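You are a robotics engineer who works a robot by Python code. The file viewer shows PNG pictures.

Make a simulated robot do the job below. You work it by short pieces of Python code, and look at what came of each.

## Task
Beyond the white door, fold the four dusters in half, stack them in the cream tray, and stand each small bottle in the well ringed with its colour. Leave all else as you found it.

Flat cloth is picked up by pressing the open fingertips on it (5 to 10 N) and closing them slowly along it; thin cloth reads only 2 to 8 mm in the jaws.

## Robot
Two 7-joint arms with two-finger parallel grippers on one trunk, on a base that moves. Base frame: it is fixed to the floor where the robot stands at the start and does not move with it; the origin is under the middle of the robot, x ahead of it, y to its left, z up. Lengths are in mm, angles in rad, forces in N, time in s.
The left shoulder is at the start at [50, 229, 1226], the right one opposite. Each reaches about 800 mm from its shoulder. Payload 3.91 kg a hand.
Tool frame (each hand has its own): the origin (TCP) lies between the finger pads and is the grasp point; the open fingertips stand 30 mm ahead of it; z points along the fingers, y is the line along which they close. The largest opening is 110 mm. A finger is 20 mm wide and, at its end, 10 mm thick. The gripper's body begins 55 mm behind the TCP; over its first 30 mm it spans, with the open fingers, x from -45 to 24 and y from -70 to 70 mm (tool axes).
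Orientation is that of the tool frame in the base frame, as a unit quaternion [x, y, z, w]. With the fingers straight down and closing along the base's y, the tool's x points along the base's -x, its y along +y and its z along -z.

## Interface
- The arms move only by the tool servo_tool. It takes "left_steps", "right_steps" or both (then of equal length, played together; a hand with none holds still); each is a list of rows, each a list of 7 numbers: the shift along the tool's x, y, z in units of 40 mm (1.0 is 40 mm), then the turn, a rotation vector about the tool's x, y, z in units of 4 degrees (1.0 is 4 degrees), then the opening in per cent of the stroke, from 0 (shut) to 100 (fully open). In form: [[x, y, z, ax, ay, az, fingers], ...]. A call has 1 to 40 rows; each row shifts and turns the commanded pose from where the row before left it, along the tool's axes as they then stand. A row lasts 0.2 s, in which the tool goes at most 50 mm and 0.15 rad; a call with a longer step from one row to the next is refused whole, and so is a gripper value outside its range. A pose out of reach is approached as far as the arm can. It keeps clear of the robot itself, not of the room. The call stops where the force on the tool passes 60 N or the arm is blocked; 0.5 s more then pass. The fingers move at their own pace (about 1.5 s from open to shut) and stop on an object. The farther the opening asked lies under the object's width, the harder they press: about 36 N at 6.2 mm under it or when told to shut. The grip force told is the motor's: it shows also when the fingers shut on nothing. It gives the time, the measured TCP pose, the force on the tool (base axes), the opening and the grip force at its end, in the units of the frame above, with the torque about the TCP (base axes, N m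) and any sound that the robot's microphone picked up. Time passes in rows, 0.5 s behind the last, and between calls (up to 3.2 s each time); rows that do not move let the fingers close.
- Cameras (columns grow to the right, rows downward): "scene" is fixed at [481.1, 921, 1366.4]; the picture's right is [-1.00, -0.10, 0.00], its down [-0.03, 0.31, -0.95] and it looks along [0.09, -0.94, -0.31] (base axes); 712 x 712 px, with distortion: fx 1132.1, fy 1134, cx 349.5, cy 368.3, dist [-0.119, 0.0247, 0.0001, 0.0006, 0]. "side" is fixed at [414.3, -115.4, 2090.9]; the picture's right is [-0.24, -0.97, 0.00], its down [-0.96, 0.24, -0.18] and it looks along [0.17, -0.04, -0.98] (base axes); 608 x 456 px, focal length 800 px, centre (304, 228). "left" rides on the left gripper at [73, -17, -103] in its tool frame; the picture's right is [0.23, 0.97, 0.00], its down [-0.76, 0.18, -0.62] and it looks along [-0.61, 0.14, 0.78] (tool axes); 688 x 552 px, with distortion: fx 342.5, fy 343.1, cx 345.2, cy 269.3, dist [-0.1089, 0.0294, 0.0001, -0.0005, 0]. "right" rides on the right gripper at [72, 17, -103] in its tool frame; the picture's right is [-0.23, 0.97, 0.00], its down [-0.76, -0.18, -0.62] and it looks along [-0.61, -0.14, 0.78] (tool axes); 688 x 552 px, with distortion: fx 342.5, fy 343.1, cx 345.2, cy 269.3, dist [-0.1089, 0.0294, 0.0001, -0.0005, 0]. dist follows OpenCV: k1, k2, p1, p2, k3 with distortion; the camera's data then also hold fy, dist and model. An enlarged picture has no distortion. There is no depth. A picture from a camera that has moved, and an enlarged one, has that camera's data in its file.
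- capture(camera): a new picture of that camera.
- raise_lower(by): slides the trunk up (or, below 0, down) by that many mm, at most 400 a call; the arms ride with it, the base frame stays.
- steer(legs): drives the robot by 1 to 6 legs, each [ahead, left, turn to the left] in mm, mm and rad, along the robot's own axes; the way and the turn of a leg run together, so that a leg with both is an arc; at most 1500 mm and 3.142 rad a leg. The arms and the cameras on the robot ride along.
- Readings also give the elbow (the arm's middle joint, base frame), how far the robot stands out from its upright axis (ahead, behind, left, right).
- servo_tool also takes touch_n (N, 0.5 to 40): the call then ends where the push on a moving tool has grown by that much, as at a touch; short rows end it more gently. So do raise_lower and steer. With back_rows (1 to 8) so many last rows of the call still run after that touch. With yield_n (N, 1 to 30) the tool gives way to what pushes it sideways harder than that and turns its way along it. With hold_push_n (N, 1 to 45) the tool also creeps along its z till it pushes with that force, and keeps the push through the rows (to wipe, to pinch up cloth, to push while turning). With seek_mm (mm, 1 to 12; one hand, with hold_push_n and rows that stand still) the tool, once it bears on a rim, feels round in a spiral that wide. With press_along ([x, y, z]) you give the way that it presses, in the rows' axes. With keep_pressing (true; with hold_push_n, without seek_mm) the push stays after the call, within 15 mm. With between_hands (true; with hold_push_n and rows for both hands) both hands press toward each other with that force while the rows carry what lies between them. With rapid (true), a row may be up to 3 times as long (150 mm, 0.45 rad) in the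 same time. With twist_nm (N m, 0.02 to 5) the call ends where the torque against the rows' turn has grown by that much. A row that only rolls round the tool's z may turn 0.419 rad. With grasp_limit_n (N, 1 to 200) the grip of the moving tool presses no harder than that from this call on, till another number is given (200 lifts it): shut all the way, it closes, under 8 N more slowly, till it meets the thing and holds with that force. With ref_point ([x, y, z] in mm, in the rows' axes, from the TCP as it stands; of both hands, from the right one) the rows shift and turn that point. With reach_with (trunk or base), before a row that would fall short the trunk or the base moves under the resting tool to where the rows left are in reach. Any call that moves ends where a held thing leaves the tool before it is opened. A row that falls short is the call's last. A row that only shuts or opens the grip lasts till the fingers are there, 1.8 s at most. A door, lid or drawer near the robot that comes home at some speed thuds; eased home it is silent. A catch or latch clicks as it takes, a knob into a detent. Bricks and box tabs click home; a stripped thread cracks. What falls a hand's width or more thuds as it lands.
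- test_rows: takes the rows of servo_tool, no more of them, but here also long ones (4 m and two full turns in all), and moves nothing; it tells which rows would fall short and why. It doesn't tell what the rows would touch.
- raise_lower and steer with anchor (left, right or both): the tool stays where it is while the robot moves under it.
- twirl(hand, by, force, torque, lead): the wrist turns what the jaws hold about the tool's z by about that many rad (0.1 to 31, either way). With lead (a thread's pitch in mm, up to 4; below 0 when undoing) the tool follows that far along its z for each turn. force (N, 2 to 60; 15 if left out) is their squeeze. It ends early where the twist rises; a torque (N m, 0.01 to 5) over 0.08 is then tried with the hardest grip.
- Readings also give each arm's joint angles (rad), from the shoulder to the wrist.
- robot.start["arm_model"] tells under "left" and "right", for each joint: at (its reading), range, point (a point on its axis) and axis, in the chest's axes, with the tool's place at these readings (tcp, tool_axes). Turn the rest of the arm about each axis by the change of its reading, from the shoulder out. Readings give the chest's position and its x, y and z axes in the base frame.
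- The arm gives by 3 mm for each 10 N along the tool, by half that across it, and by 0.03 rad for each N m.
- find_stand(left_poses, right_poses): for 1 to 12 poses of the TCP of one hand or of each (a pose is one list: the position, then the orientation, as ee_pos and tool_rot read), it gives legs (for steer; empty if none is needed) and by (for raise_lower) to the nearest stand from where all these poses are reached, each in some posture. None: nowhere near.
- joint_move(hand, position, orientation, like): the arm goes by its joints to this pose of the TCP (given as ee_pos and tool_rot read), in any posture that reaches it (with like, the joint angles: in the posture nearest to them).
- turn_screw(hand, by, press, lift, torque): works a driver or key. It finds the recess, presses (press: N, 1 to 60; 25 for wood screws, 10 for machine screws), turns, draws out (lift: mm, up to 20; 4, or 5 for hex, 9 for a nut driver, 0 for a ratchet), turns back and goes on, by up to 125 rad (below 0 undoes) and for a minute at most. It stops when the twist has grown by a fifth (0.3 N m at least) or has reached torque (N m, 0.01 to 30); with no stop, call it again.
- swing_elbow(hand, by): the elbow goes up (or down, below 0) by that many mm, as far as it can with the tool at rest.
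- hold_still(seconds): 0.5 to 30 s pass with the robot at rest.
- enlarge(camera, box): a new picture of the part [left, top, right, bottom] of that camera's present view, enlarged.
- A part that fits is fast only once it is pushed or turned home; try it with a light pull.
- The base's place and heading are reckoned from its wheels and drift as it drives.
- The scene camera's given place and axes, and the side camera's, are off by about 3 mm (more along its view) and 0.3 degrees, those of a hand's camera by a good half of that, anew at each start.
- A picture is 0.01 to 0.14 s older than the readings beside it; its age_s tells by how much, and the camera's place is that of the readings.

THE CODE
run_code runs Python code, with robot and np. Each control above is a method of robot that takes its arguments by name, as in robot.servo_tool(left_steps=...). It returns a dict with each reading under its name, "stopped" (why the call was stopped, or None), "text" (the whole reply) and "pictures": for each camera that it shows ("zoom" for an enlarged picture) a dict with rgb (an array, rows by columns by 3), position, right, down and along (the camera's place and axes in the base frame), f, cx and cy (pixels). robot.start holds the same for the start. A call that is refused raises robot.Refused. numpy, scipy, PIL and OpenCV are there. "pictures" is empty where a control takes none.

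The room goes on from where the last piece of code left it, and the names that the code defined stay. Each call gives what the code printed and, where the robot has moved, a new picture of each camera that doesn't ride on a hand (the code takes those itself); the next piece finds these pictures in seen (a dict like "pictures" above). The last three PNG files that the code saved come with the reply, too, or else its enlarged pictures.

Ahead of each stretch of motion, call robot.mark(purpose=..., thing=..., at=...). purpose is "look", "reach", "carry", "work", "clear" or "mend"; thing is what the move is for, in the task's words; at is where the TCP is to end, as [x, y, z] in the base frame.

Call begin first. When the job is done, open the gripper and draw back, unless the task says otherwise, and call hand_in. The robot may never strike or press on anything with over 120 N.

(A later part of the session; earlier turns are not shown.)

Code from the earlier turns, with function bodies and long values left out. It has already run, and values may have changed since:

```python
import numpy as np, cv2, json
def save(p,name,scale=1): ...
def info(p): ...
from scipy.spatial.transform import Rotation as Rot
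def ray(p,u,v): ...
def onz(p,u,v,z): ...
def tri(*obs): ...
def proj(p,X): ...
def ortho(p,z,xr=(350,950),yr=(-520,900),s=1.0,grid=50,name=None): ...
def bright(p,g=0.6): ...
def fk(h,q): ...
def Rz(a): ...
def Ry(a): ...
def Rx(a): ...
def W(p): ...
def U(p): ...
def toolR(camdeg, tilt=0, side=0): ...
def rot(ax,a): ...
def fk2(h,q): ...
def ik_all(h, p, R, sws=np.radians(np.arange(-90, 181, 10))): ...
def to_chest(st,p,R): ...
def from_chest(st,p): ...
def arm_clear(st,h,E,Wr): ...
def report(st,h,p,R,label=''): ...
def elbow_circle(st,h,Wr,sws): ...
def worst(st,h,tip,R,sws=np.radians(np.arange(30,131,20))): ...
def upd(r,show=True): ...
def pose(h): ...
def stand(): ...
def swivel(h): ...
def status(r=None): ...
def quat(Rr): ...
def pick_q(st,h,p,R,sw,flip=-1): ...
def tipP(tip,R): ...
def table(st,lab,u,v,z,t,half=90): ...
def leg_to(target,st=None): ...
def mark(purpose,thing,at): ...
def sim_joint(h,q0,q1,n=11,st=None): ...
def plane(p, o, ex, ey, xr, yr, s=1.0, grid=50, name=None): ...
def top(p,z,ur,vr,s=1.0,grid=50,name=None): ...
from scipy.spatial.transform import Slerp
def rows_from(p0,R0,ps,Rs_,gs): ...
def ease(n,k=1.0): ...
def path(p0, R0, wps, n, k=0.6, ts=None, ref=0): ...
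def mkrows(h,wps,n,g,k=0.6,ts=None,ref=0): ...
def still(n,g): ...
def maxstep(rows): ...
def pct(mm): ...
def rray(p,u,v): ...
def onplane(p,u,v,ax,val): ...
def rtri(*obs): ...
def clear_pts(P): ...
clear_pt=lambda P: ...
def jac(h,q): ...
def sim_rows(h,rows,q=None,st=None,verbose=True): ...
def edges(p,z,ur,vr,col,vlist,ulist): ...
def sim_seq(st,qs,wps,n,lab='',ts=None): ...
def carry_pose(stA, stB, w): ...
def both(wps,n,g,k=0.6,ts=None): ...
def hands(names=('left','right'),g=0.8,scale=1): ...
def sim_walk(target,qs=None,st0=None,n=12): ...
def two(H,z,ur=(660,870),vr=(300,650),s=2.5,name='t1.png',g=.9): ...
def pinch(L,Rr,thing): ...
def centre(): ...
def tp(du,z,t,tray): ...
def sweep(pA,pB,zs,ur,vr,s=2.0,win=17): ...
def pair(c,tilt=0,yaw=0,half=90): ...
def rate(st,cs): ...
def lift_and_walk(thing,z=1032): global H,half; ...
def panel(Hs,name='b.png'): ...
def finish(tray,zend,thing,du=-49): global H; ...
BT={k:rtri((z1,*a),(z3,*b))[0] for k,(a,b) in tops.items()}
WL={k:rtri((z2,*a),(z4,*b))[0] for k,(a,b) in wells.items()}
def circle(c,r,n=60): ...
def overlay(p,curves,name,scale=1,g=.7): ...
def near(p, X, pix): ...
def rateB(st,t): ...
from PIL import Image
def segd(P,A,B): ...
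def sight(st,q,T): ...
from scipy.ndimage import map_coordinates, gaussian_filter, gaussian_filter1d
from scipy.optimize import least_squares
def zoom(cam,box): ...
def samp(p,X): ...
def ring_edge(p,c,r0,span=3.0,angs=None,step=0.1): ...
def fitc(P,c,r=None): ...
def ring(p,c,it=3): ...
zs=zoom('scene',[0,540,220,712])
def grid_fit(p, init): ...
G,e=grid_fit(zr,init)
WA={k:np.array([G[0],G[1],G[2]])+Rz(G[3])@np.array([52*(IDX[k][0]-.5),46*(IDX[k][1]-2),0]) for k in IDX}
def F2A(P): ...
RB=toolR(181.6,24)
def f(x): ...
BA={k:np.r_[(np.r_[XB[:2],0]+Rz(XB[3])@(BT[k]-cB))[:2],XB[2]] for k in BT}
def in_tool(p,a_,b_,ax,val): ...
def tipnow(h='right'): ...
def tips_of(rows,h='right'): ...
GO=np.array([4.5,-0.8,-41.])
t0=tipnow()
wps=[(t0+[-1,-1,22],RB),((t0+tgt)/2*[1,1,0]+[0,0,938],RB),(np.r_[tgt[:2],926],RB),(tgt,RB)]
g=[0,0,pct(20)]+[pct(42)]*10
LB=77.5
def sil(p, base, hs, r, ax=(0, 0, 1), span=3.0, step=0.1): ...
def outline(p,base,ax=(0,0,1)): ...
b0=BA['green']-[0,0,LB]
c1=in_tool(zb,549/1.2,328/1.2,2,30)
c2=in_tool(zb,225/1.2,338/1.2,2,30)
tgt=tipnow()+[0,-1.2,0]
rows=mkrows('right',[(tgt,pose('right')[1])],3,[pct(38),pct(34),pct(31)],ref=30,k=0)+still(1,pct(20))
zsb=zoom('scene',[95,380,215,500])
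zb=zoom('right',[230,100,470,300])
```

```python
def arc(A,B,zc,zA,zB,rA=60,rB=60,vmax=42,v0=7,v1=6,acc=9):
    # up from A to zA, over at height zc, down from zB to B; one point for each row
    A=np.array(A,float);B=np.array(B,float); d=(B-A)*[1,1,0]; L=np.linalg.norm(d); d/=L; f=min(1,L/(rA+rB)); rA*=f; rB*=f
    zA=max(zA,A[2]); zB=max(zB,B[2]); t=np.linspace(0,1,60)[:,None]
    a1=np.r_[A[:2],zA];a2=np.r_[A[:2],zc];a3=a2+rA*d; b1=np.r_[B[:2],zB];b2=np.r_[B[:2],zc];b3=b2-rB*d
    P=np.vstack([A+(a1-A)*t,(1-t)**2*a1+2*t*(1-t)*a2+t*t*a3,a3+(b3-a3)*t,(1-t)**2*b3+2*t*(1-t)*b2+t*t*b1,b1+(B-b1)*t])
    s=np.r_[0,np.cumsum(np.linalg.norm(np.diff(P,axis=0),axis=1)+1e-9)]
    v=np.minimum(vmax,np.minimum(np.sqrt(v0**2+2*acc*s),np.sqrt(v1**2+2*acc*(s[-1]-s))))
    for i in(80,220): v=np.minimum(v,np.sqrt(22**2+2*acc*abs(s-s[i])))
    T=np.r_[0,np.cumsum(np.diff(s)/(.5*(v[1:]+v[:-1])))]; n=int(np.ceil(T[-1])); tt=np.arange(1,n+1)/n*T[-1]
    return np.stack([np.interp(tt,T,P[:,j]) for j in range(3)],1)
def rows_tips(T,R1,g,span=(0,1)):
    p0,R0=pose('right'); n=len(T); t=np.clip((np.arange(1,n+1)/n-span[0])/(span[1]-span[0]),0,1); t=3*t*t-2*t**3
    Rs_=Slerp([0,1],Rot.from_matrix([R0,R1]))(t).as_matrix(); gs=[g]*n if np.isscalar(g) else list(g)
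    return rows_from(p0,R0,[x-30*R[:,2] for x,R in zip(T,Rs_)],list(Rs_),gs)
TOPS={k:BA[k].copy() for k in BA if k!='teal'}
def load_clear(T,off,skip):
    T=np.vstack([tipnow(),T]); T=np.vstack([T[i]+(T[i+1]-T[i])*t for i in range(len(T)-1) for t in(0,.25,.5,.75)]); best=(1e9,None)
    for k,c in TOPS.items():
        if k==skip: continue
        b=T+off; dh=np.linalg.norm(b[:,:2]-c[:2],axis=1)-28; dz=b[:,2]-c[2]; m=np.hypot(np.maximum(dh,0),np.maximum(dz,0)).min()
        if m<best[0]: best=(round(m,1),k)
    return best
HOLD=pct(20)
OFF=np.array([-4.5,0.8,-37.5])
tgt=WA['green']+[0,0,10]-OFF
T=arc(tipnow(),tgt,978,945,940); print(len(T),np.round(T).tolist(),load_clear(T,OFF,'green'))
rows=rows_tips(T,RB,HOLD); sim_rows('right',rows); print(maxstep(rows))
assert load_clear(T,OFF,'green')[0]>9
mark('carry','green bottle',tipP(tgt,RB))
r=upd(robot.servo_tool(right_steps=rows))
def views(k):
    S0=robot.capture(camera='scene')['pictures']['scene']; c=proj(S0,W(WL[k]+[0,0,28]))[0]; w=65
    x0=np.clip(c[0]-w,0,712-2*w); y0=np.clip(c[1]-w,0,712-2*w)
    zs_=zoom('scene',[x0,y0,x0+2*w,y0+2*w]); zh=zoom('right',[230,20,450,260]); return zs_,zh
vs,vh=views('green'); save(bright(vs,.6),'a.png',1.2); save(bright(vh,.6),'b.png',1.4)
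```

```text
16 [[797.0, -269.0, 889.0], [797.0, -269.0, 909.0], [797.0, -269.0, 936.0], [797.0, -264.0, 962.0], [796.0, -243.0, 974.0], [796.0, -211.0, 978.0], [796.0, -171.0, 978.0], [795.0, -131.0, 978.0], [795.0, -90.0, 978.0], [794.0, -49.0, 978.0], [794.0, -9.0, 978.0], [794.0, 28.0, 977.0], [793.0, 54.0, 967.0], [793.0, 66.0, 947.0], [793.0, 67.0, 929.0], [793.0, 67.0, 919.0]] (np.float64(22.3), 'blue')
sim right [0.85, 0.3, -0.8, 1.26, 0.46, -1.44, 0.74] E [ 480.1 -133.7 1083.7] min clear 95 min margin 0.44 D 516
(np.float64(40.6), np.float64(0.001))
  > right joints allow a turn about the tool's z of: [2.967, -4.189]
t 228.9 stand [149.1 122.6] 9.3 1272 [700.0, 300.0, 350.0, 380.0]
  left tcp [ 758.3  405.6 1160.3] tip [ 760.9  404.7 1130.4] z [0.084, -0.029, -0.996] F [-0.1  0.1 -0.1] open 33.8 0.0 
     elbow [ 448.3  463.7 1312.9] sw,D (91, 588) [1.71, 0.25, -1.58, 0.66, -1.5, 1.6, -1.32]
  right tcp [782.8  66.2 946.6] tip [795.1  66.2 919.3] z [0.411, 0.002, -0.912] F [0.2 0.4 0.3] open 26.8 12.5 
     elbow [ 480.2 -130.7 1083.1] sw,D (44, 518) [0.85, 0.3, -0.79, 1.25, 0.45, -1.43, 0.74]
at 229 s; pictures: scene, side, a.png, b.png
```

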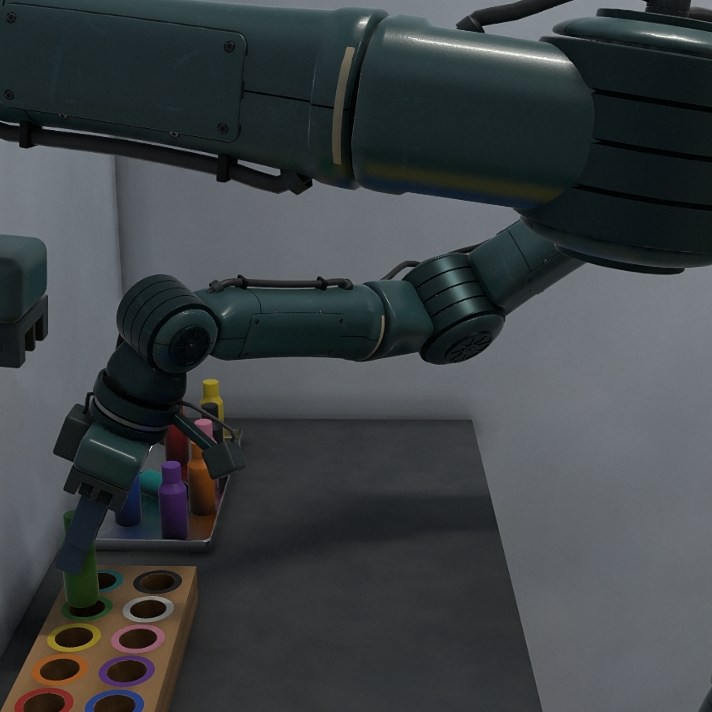

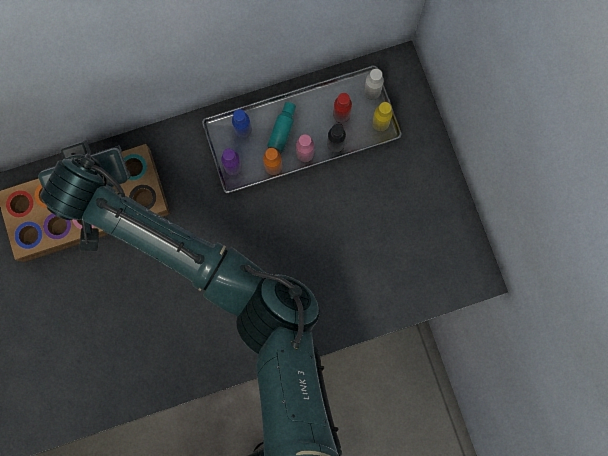

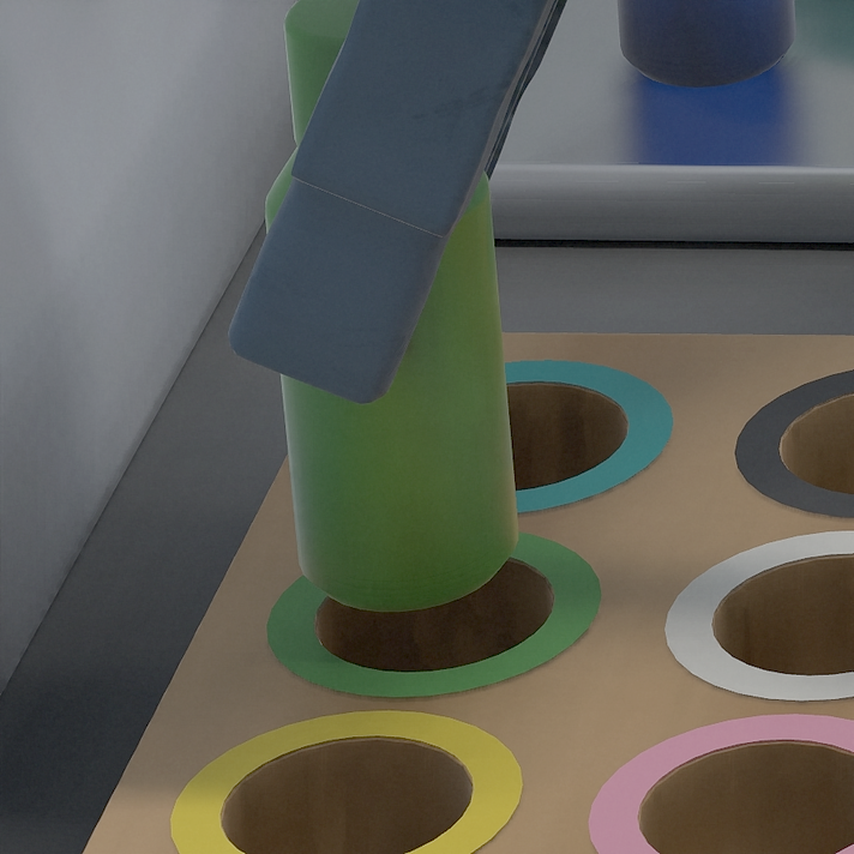

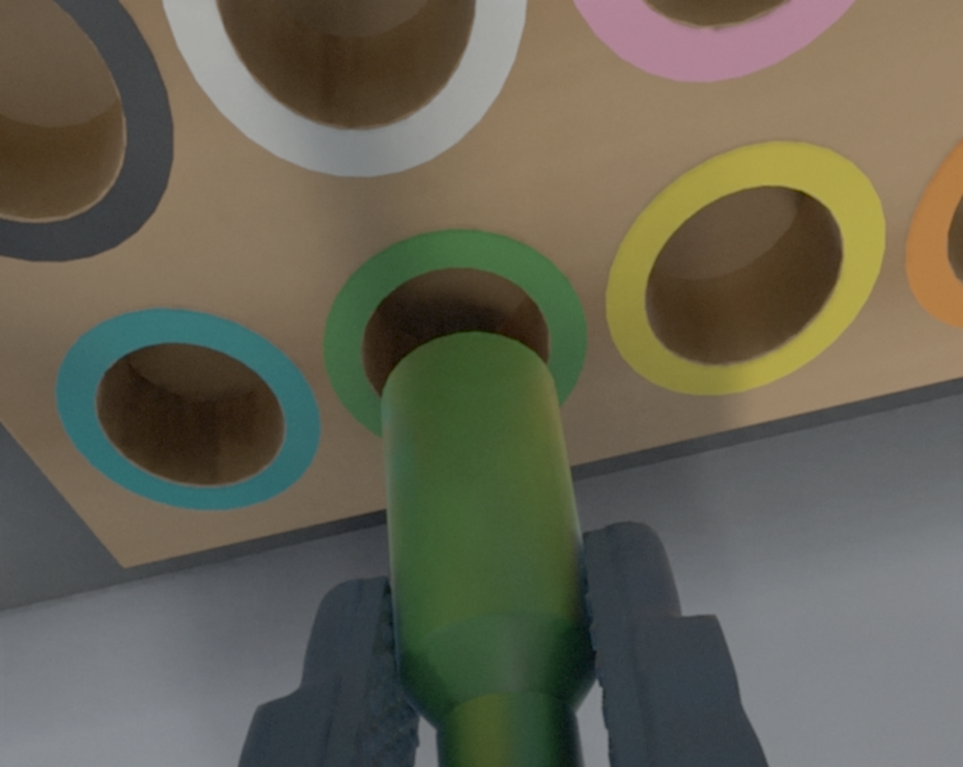

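```python
WS={k:ring(zs,WL[k]+[1.5,0,0])[0] for k in WL}
def line_fit(hs,l,rr):
    m=(l-rr)/2; wd=(l+rr)/2; ok=np.isfinite(m)&(abs(wd-np.nanmedian(wd))<0.3)
    s=least_squares(lambda x:x[0]+x[1]*hs[ok]-m[ok],[np.median(m[ok]),0],loss='cauchy',f_scale=.1)
    return s.x,np.nanmedian(wd),ok.mean()
def ring_fixed(p,c,spans=(4,2.5,1.5)):
    c=np.array(c,float)
    for sp in spans:
        P=ring_edge(p,c,21.4,sp); x,e=fitc(P,c,21.4); c[:2]=x[:2]
    return c,e
def measure(k,vs,vh,hz=10,show=True,hs_s=np.arange(5,27,1.),hs_h=np.arange(5,30,1.)):
    cs=WS[k]; ch,e=ring_fixed(vh,np.r_[WA[k][:2]+DW,ZR]); A=[];bb=[];sl=[];ims=[]
    for p,c,hs in((vs,cs,hs_s),(vh,ch,hs_h)):
        b=c+[0,0,hz]; tot=0
        for sp in(5,2,1.2):
            l,rr,n=sil(p,b,hs,13.8,span=sp); x,wd,fr=line_fit(hs,l,rr); b=b+n*(x[0]+x[1]*hs.mean())
        off=(b-c)@n-x[1]*hs.mean(); A.append(Rz(G[3])[:2,:2]@n[:2] if p is vs else n[:2]); bb.append(off); sl.append(x[1])
        print('   off',round(off,2),'lean deg',round(np.degrees(x[1]),2),'dr',round(wd,2),'used',round(fr,2))
    d=np.linalg.solve(A,bb); lean=np.linalg.solve(A,sl)
    print(k,'bottom - well',np.round(d,2).tolist(),'lean',np.round(np.degrees(lean),2).tolist(),'ring in hand frame',np.round(ch-WA[k],2).tolist(),round(e,2))
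    if show:
        ax=np.r_[lean,1]; ax/=np.linalg.norm(ax)
        for p,c,dd in((vs,cs,Rz(-G[3])[:2,:2]@d),(vh,ch,d)):
            ims.append(np.array(overlay(p,[(circle(c,21.4),'white'),(outline(p,c+np.r_[dd,hz],ax),'red')],None,scale=720/p['rgb'].shape[0],g=.6)))
        h=min(i.shape[0] for i in ims); Image.fromarray(np.hstack([i[:h] for i in ims])).save('m.png')
    return d,lean,ch
DW=np.zeros(2); ZR=870.5
d,lean,ch=measure('green',vs,vh)
for z in(868,870,872):
    c1=ring(vh,np.r_[WA['teal'][:2],z])[0]; c2=ring(vh,np.r_[WA['yellow'][:2],z])[0]; print(z,np.linalg.norm(c1-c2),(c1+c2)/2)
```

```text
off 2.49 lean deg 0.51 dr 0.35 used 0.95
   off 1.86 lean deg -0.35 dr -0.35 used 0.4
green bottom - well [2.1, 1.61] lean [0.68, -0.44] ring in hand frame [-1.39, -1.7, -1.03] 0.12
868 93.61966450486443 [789.2  65.3 868. ]
870 92.30749057314617 [787.6  65.5 870. ]
872 90.99413262742219 [786.   65.7 872. ]
at 229 s; pictures: m.png
```

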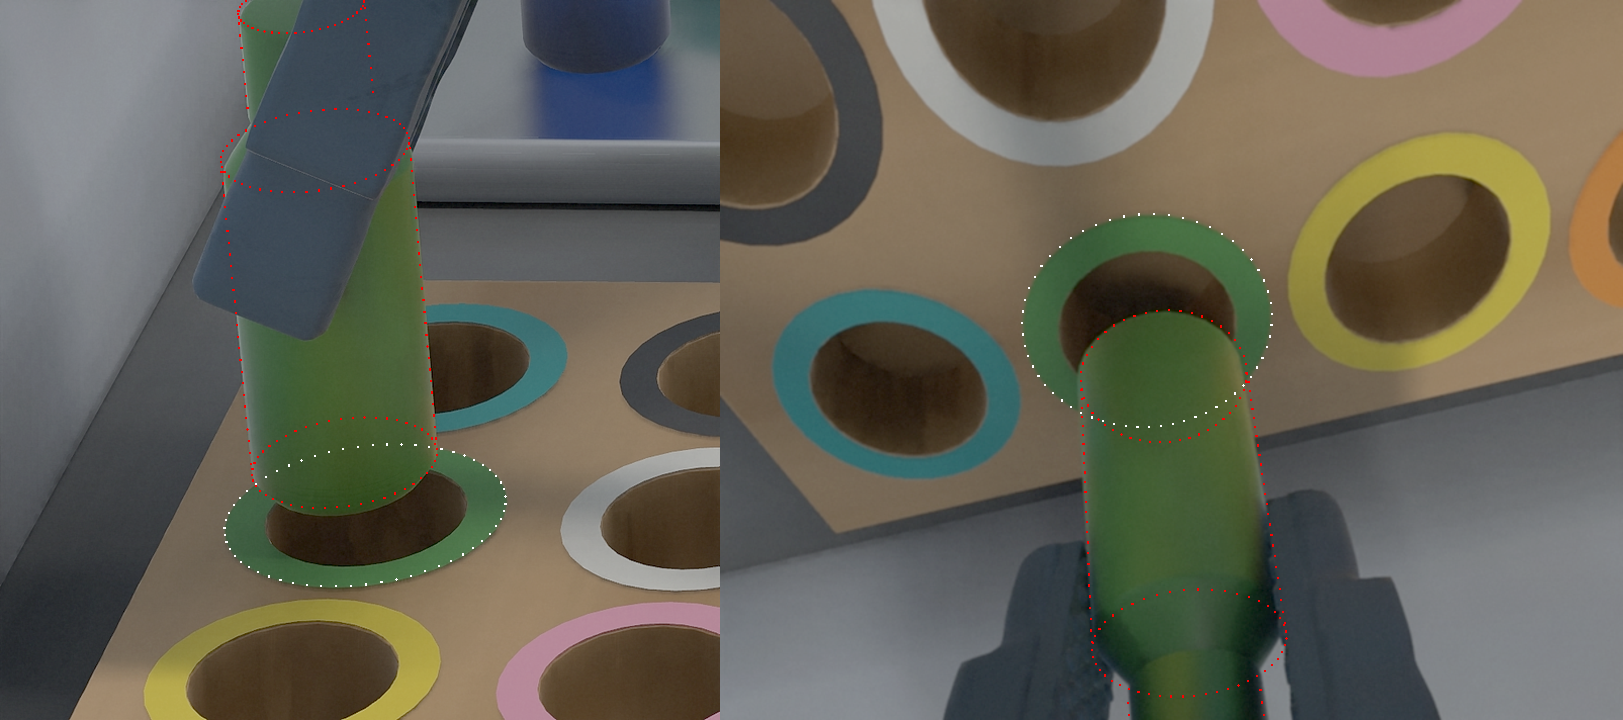

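```python
def insert(k,d,depth,lat=(0.6,1.0),dz=None):
    t0=tipnow(); R0=pose('right')[1]
    dz=np.array(dz if dz is not None else [2,5,9,14,19,24,depth-5,depth-3,depth-1.5,depth])
    f=np.r_[lat,np.ones(len(dz)-len(lat))]
    T=np.array([t0+np.r_[-d*a_,-z] for a_,z in zip(f,dz)])
    mark('carry',k+' bottle',tipP(T[-1],R0))
    r=upd(robot.servo_tool(right_steps=rows_tips(T,R0,HOLD),touch_n=4),False)
    print('stopped',r['stopped'],'went',tipnow()-t0,'tip',tipnow(),'F',U(r['right_wrist_force']),'open',r['right_opening'],'t',r['time_s'])
    for l in r['text'].split('\n'):
        if not l.startswith(('time_s','left','right','trunk travel','robot x','stands out','chest')): print('  >',l)
    return r
print(U(vh['position']),pose('right')[0]+pose('right')[1]@[72,17,-103])
r=insert('green',d,33.5,dz=[1.5,3.5,7,11,16,21,25,28,30,31.3,32.5,33.5])
vs,vh=views('green'); save(bright(vs,.6),'a.png',1.0); save(bright(vh,.6),'b.png',1.2)
```

```text
[ 674.5   81.8 1010.4] [ 674.5   81.4 1010.8]
stopped stopped in row 12 (right hand): the force on the tool changed by as much as was asked; the commanded pose now lies on the row's line, as far along as the tool got went [ -2.5  -1.8 -29.4] tip [792.6  64.4 889.8] F [0.2 0.3 1.4] open 26.8 t 231.8
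  > stopped in row 12 (right hand): the force on the tool changed by as much as was asked; the commanded pose now lies on the row's line, as far along as the tool got
at 232 s; pictures: scene, side, a.png, b.png
```

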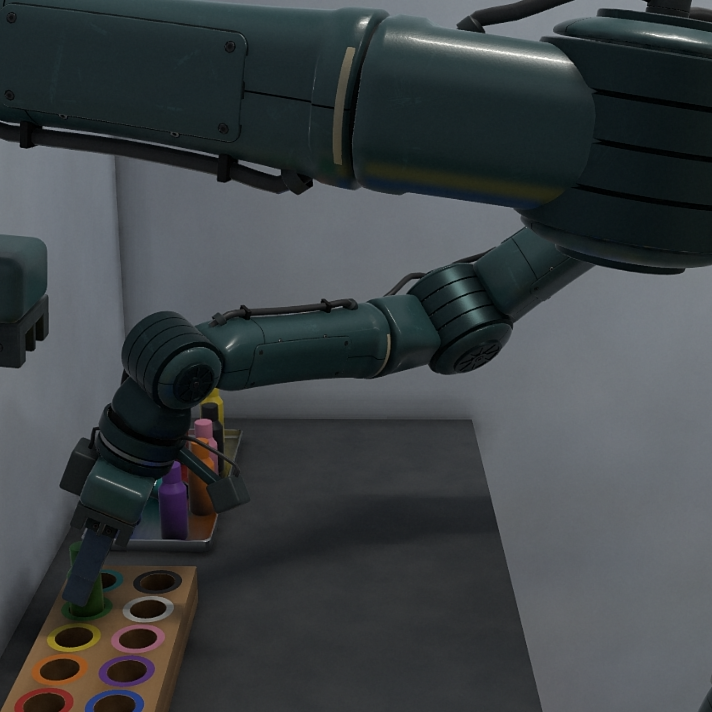

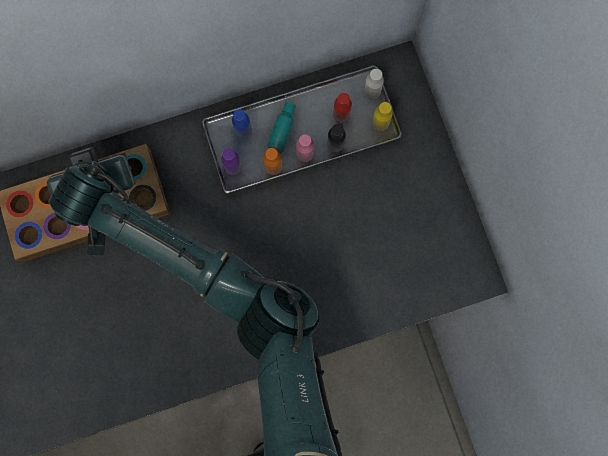

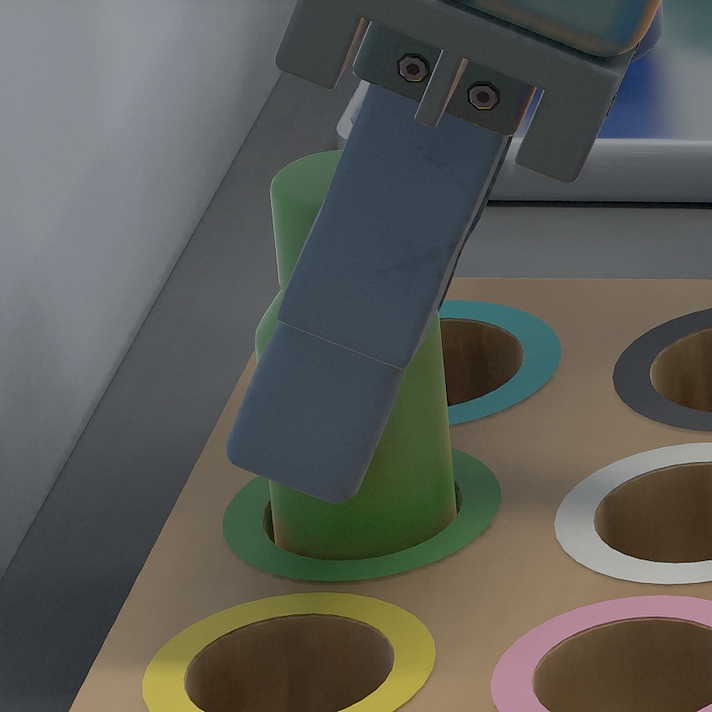

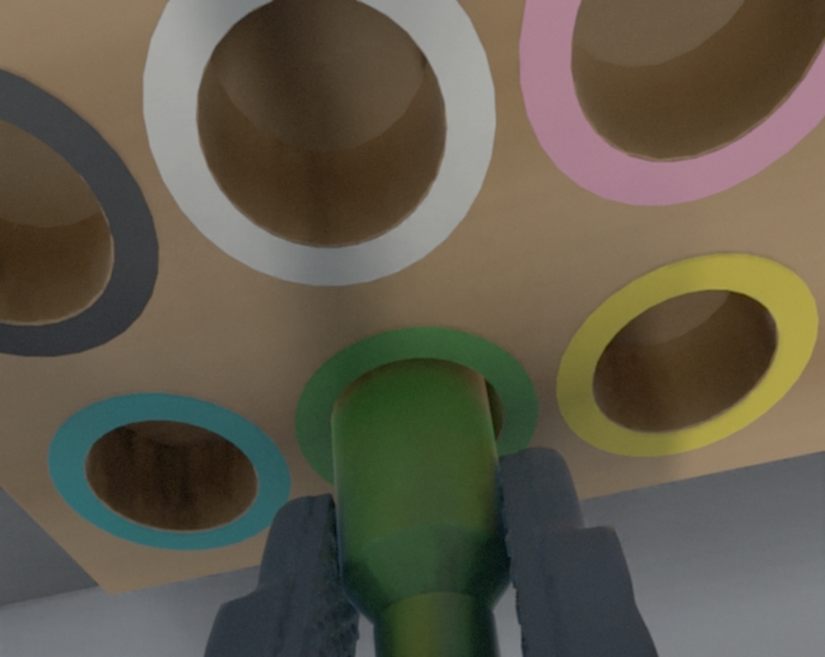

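```python
RB=Rz(G[3])@toolR(180,24)
GO=np.array([4.5,-1.5,-41.])
def release_to(kdone,knext,zc=952):
    TOPS[kdone]=WA[kdone]+[0,0,55.5]
    t0=tipnow(); R0=pose('right')[1]; tgt=BA[knext]+GO
    T=arc(t0,tgt,zc,932,928,rA=50,rB=45,v1=7); n=len(T)
    g=[pct(36) if (i<n/2 and T[i][2]<940) else pct(42) for i in range(n)]
    rows=rows_tips(T,RB,g,span=(.2,.7)); sim_rows('right',rows)
    i=int(np.argmax(T[:,2]>zc-6))
    mark('clear',kdone+' bottle',tipP(T[i],R0))
    upd(robot.servo_tool(right_steps=still(1,pct(36))),False)
    mark('reach',knext+' bottle',tipP(tgt,RB))
    r=upd(robot.servo_tool(right_steps=rows),False)
    print('stopped',r['stopped'],'tip',tipnow(),'aim',tgt,'F',U(r['right_wrist_force']),'open',r['right_opening'],'t',r['time_s'],'elbow',U(r['right_elbow']))
    for l in r['text'].split('\n'):
        if not l.startswith(('time_s','left','right','trunk travel','robot x','stands out','chest')): print('  >',l)
def check_grip(k,hs=np.arange(8,50,2.)):
    zb=zoom('right',[230,100,470,300]); b=BA[k]-[0,0,LB]
    for sp in(4,1.5):
        l,rr,n=sil(zb,b,hs,13.8,span=sp); x,wd,fr=line_fit(hs,l,rr); b=b+n*(x[0]+x[1]*45)
    l,rr,n=sil(zb,b,np.arange(64,76,1.),9.2,span=2); capoff=np.nanmedian((l-rr)/2)
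    p_,R_=pose('right'); bt=R_.T@(b+[0,0,45]-p_); ey=bt[1]-1.0
    print(k,'axis in tool',np.round(bt,1),'off centre',round(ey,2),'cap check',round(capoff,2),'used',round(fr,2),'dr',round(wd,2),'tip - cap',tipnow()-(b+[0,0,LB]))
    S0=robot.capture(camera='scene')['pictures']['scene']; c=proj(S0,W(BT[k]+[0,0,-25]))[0]; zs_=zoom('scene',[c[0]-60,c[1]-60,c[0]+60,c[1]+60])
    a=np.array(overlay(zb,[(outline(zb,b),'white')],None,scale=600/zb['rgb'].shape[0],g=.55)); b_=np.array(overlay(zs_,[],None,scale=600/712,g=.6)); h=min(len(a),len(b_))
    Image.fromarray(np.hstack([a[:h],b_[:h]])).save('m.png')
    return R_[:,1]*ey*[1,1,0]
release_to('green','yellow')
e=check_grip('yellow')
```

```text
sim right [0.44, 1.01, -0.35, 1.04, 1.12, -1.04, -0.15] E [ 367.  -335.2 1124.6] min clear 50 min margin 0.48 D 548
stopped None tip [ 751.2 -381.3  875.3] aim [ 751.2 -380.2  877.2] F [ 0.3 -0.   1.3] open 41.8 t 237.0 elbow [ 369.7 -331.5 1121. ]
yellow axis in tool [ 0.   1.1 18.6] off centre 0.08 cap check 0.3 used 1.0 dr 0.25 tip - cap [  4.7  -0.9 -42.9]
at 237 s; pictures: scene, side, m.png
```

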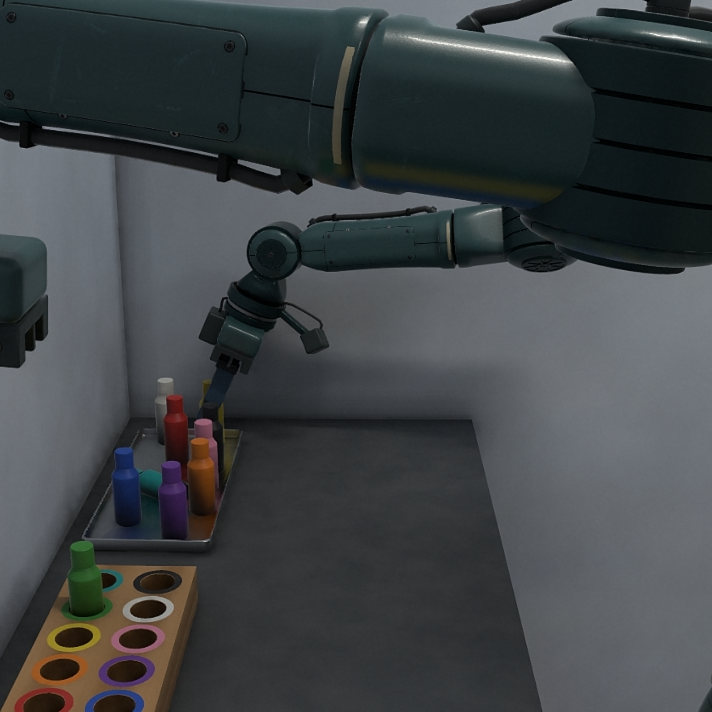

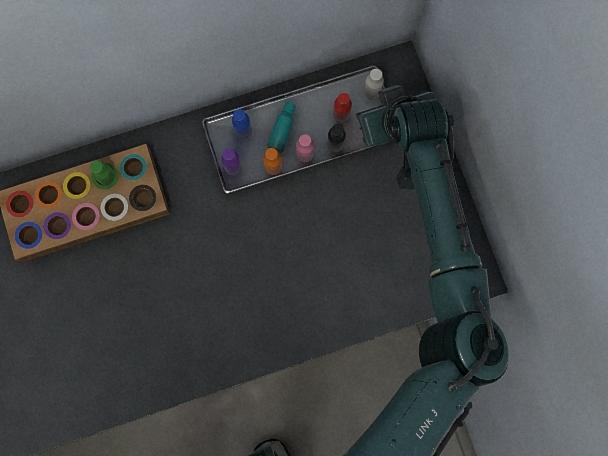

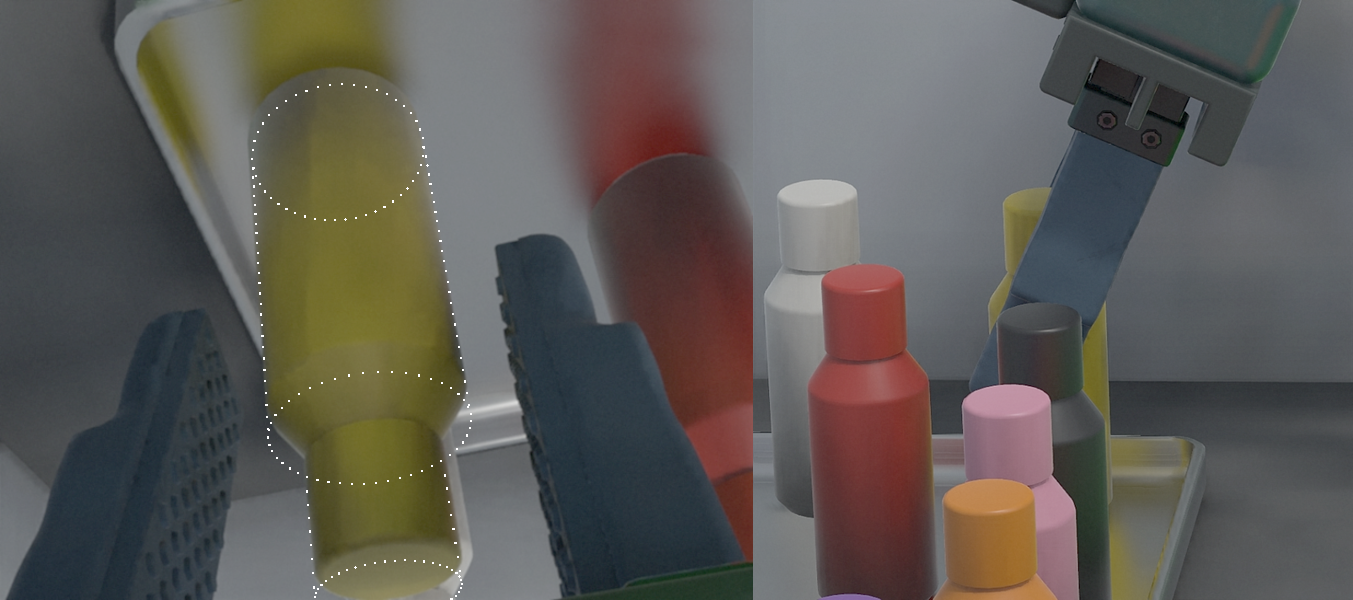

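```python
HOV=np.array([4.0,-3.0,47.5])
def grip_carry(k,e,zc=978,zA=945,zB=945,hov=None,dz=0):
    tgt=tipnow()+(e if np.linalg.norm(e)>0.6 else 0)+[0,0,dz]
    rows=mkrows('right',[(tgt,pose('right')[1])],2,[pct(36),pct(31)],ref=30,k=0)+still(1,HOLD)
    mark('reach',k+' bottle',tipP(tgt,RB))
    r=upd(robot.servo_tool(right_steps=rows,grasp_limit_n=14),False); print('grip',r['right_opening'],r['right_gripper_force'],U(r['right_wrist_force']))
    assert 24.5<r['right_opening']<28.5
    tgt=WA[k]+(HOV if hov is None else hov)
    T=arc(tipnow(),tgt,zc,zA,zB); lc=load_clear(T,OFF,k); print('rows',len(T),'load clear',lc)
    rows=rows_tips(T,RB,HOLD); sim_rows('right',rows); assert lc[0]>9
    mark('carry',k+' bottle',tipP(tgt,RB))
    r=upd(robot.servo_tool(right_steps=rows),False)
    print('stopped',r['stopped'],'tip',tipnow(),'aim',tgt,'F',U(r['right_wrist_force']),'open',r['right_opening'],'t',r['time_s'],'elbow',U(r['right_elbow']))
    for l in r['text'].split('\n'):
        if not l.startswith(('time_s','left','right','trunk travel','robot x','stands out','chest')): print('  >',l)
DW=np.array([-1.4,-1.7])
grip_carry('yellow',e)
vs,vh=views('yellow'); d,lean,ch=measure('yellow',vs,vh,hz=8)
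```

```text
grip 26.8 11.6 [ 0.3 -0.2  1. ]
rows 20 load clear (np.float64(4.9), 'green')
sim right [0.89, 0.2, -0.83, 1.18, 0.43, -1.43, 0.78] E [ 486. -101. 1088.] min clear 49 min margin 0.42 D 529
Traceback (most recent call last):
  File "code102", line 17, in <module>
    grip_carry('yellow',e)
    ~~~~~~~~~~^^^^^^^^^^^^
  File "code102", line 10, in grip_carry
    rows=rows_tips(T,RB,HOLD); sim_rows('right',rows); assert lc[0]>9
                                                              ^^^^^^^
AssertionError
at 239 s; pictures: scene, side
```

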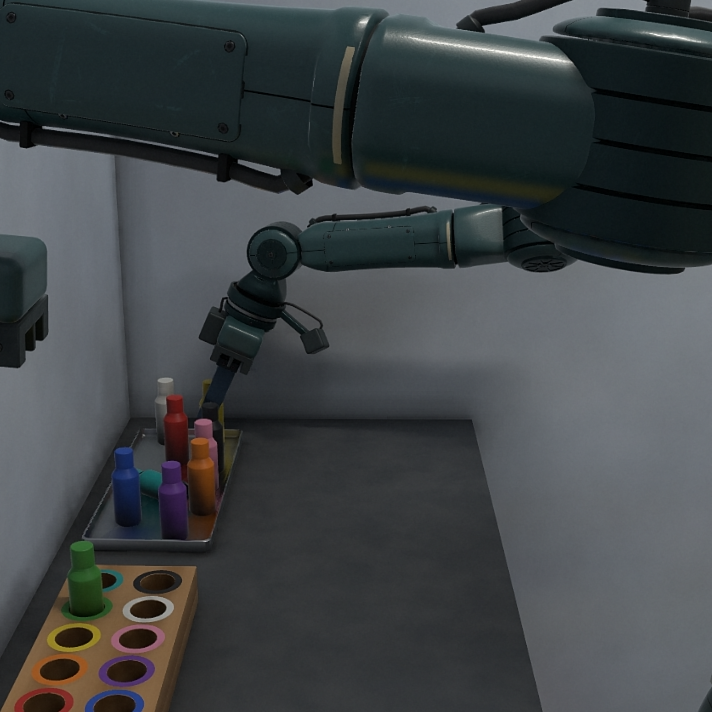

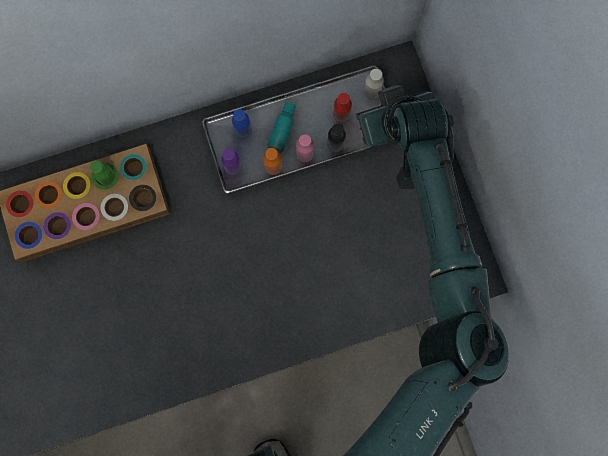

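```python
def others(r):
    for l in r['text'].split('\n'):
        if not l.startswith(('time_s','left','right','trunk travel','robot x','stands out','chest')): print('  >',l)
def carry(k,zc=990,zA=948,zB=962,hov=None):
    tgt=WA[k]+(HOV if hov is None else hov)
    for up in(0,4,8,12):
        T=arc(tipnow(),tgt,zc+up,zA+up,zB+up,rA=60,rB=50); lc=load_clear(T,OFF,k)
        if lc[0]>11: break
    print('rows',len(T),'load clear',lc,'up',up)
    rows=rows_tips(T,RB,HOLD); sim_rows('right',rows); assert lc[0]>9
    mark('carry',k+' bottle',tipP(tgt,RB))
    r=upd(robot.servo_tool(right_steps=rows),False)
    print('stopped',r['stopped'],'tip',tipnow(),'aim',tgt,'F',U(r['right_wrist_force']),'open',r['right_opening'],'t',r['time_s'],'elbow',U(r['right_elbow'])); others(r)
def grip(k,e,dz=0):
    tgt=tipnow()+(e if np.linalg.norm(e)>0.6 else 0)+[0,0,dz]
    rows=mkrows('right',[(tgt,pose('right')[1])],2,[pct(36),pct(31)],ref=30,k=0)+still(1,HOLD)
    mark('reach',k+' bottle',tipP(tgt,RB))
    r=upd(robot.servo_tool(right_steps=rows,grasp_limit_n=14),False); print('grip',r['right_opening'],r['right_gripper_force'],U(r['right_wrist_force'])); others(r)
    assert 24.5<r['right_opening']<28.5
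TOPS['green']=WA['green']+[0,0,58]
carry('yellow')
vs,vh=views('yellow'); d,lean,ch=measure('yellow',vs,vh,hz=8)
```

```text
rows 21 load clear (np.float64(12.7), 'green') up 0
sim right [0.89, 0.2, -0.84, 1.18, 0.44, -1.43, 0.79] E [ 486.7 -101.8 1089. ] min clear 49 min margin 0.4 D 529
stopped None tip [790.9 110.7 918.7] aim [791.3 110.3 919. ] F [0.3 0.1 0.6] open 26.8 t 243.2 elbow [ 487.3 -102.4 1088.8]
   off -1.92 lean deg 0.0 dr 0.3 used 1.0
   off -0.64 lean deg 0.23 dr 0.5 used 0.96
yellow bottom - well [-1.88, -0.43] lean [-0.08, 0.24] ring in hand frame [-0.63, -1.7, -1.03] 0.01
at 243 s; pictures: scene, side, m.png
```

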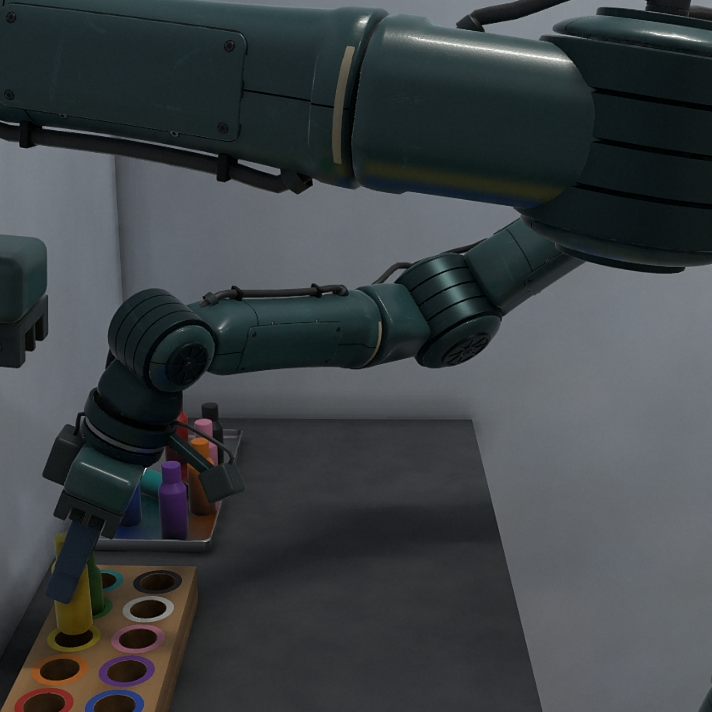

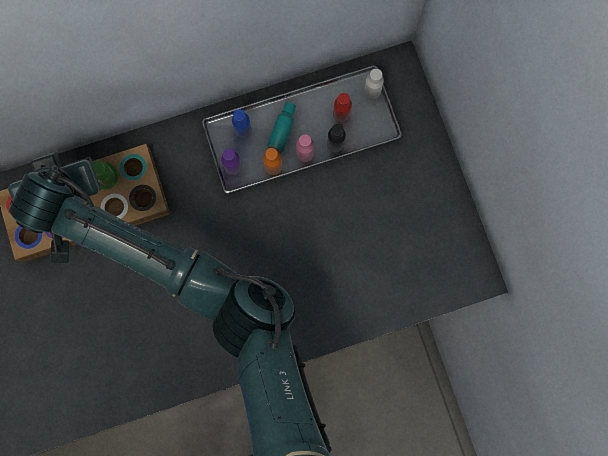

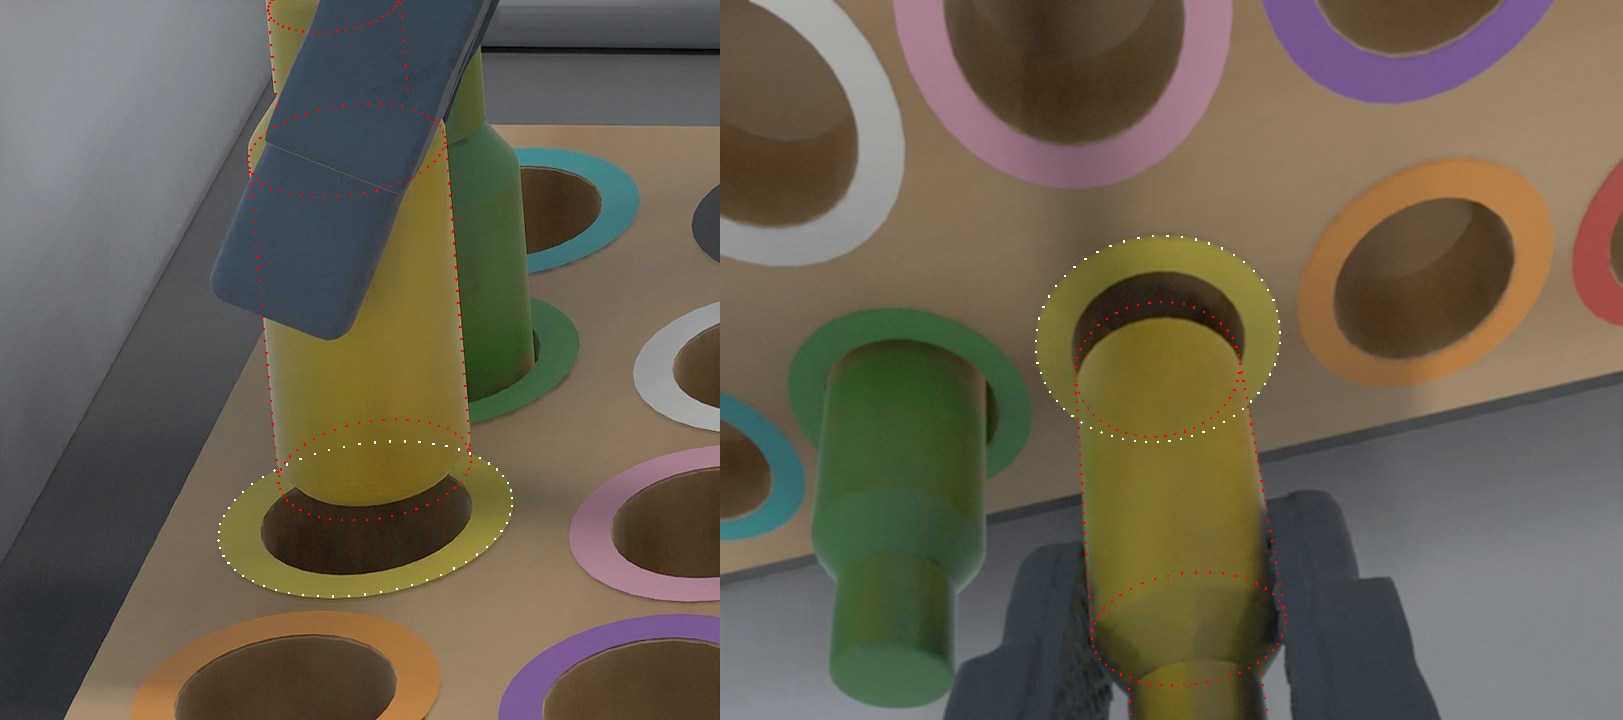

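```python
def put(k,d,depth=32.5):
    t0=tipnow()
    insert(k,d,depth,dz=[1.5,3.5,7,11,16,21,depth-7.5,depth-5,depth-3.3,depth-2,depth-1,depth])
    vs,vh=views(k); save(bright(vs,.6),'a.png',.8)
    assert t0[2]-tipnow()[2]>depth-7
put('yellow',d)
release_to('yellow','orange',zc=955); TOPS['yellow']=WA['yellow']+[0,0,58]
e=check_grip('orange')
```

```text
stopped None went [  2.2   0.1 -31.4] tip [793.1 110.8 887.3] F [ 0.8 -0.1  1.1] open 26.8 t 245.8
sim right [0.4, 0.91, -0.51, 1.56, 0.79, -1.17, 0.47] E [ 366.2 -316.5 1097.7] min clear 96 min margin 0.47 D 462
stopped None tip [ 731.8 -194.7  877.6] aim [ 732.8 -195.1  877.2] F [0.8 0.3 1. ] open 41.8 t 249.8 elbow [ 367.9 -316.3 1098.8]
orange axis in tool [-0.2  2.5 21.3] off centre 1.54 cap check 0.2 used 1.0 dr 0.1 tip - cap [  3.4  -2.5 -40.5]
at 250 s; pictures: scene, side, a.png, m.png
```

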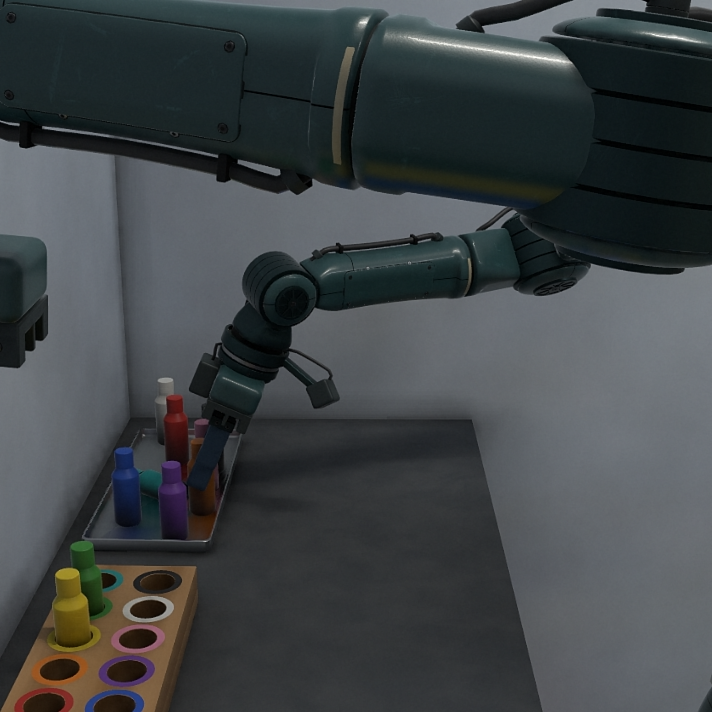

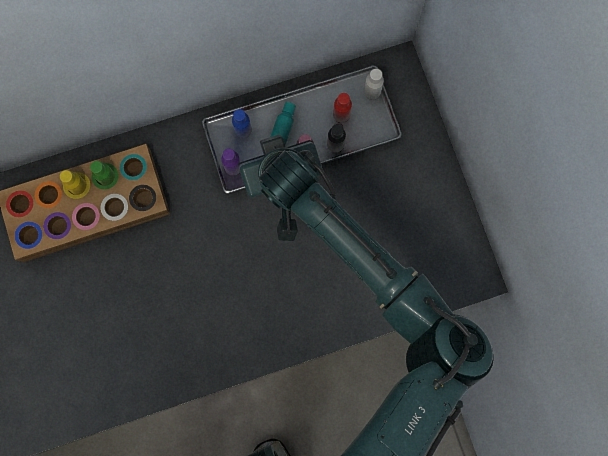

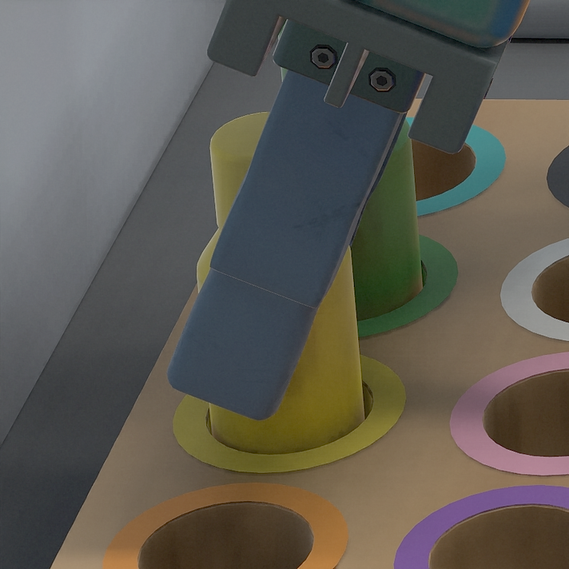

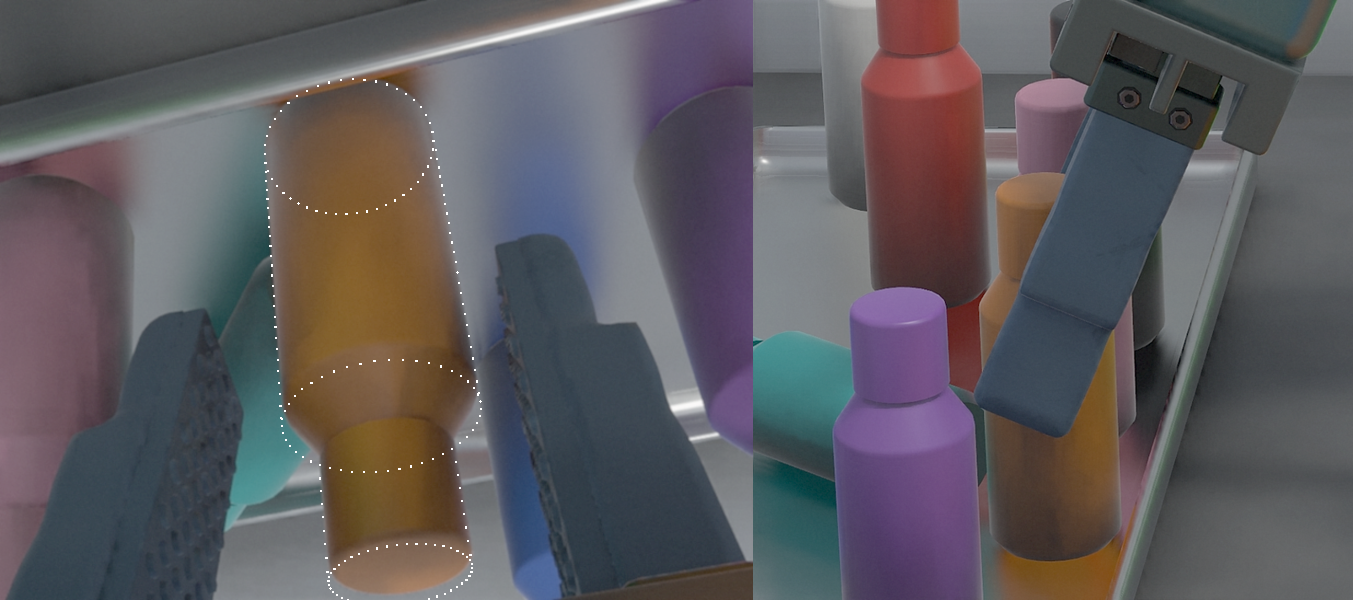

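```python
HOV=np.array([4.3,-2.6,47.5])
grip('orange',e); carry('orange',zA=935)
vs,vh=views('orange'); d,lean,ch=measure('orange',vs,vh,hz=10)
```

```text
grip 26.8 12.0 [ 0.4 -0.   1. ]
rows 17 load clear (np.float64(13.1), 'yellow') up 0
sim right [0.95, 0.09, -0.9, 1.05, 0.43, -1.4, 0.84] E [ 493.4  -65.2 1100.9] min clear 99 min margin 0.38 D 548
stopped None tip [791.3 156.3 918.7] aim [790.3 156.7 919. ] F [0.4 0.2 0.8] open 26.8 t 255.2 elbow [ 492.7  -62.6 1100. ]
   off 3.2 lean deg -0.31 dr 0.35 used 1.0
   off -0.07 lean deg 0.32 dr -0.05 used 0.88
orange bottom - well [3.57, -0.48] lean [-0.46, 0.37] ring in hand frame [0.17, -1.89, -1.03] 0.09
at 255 s; pictures: scene, side, m.png
```

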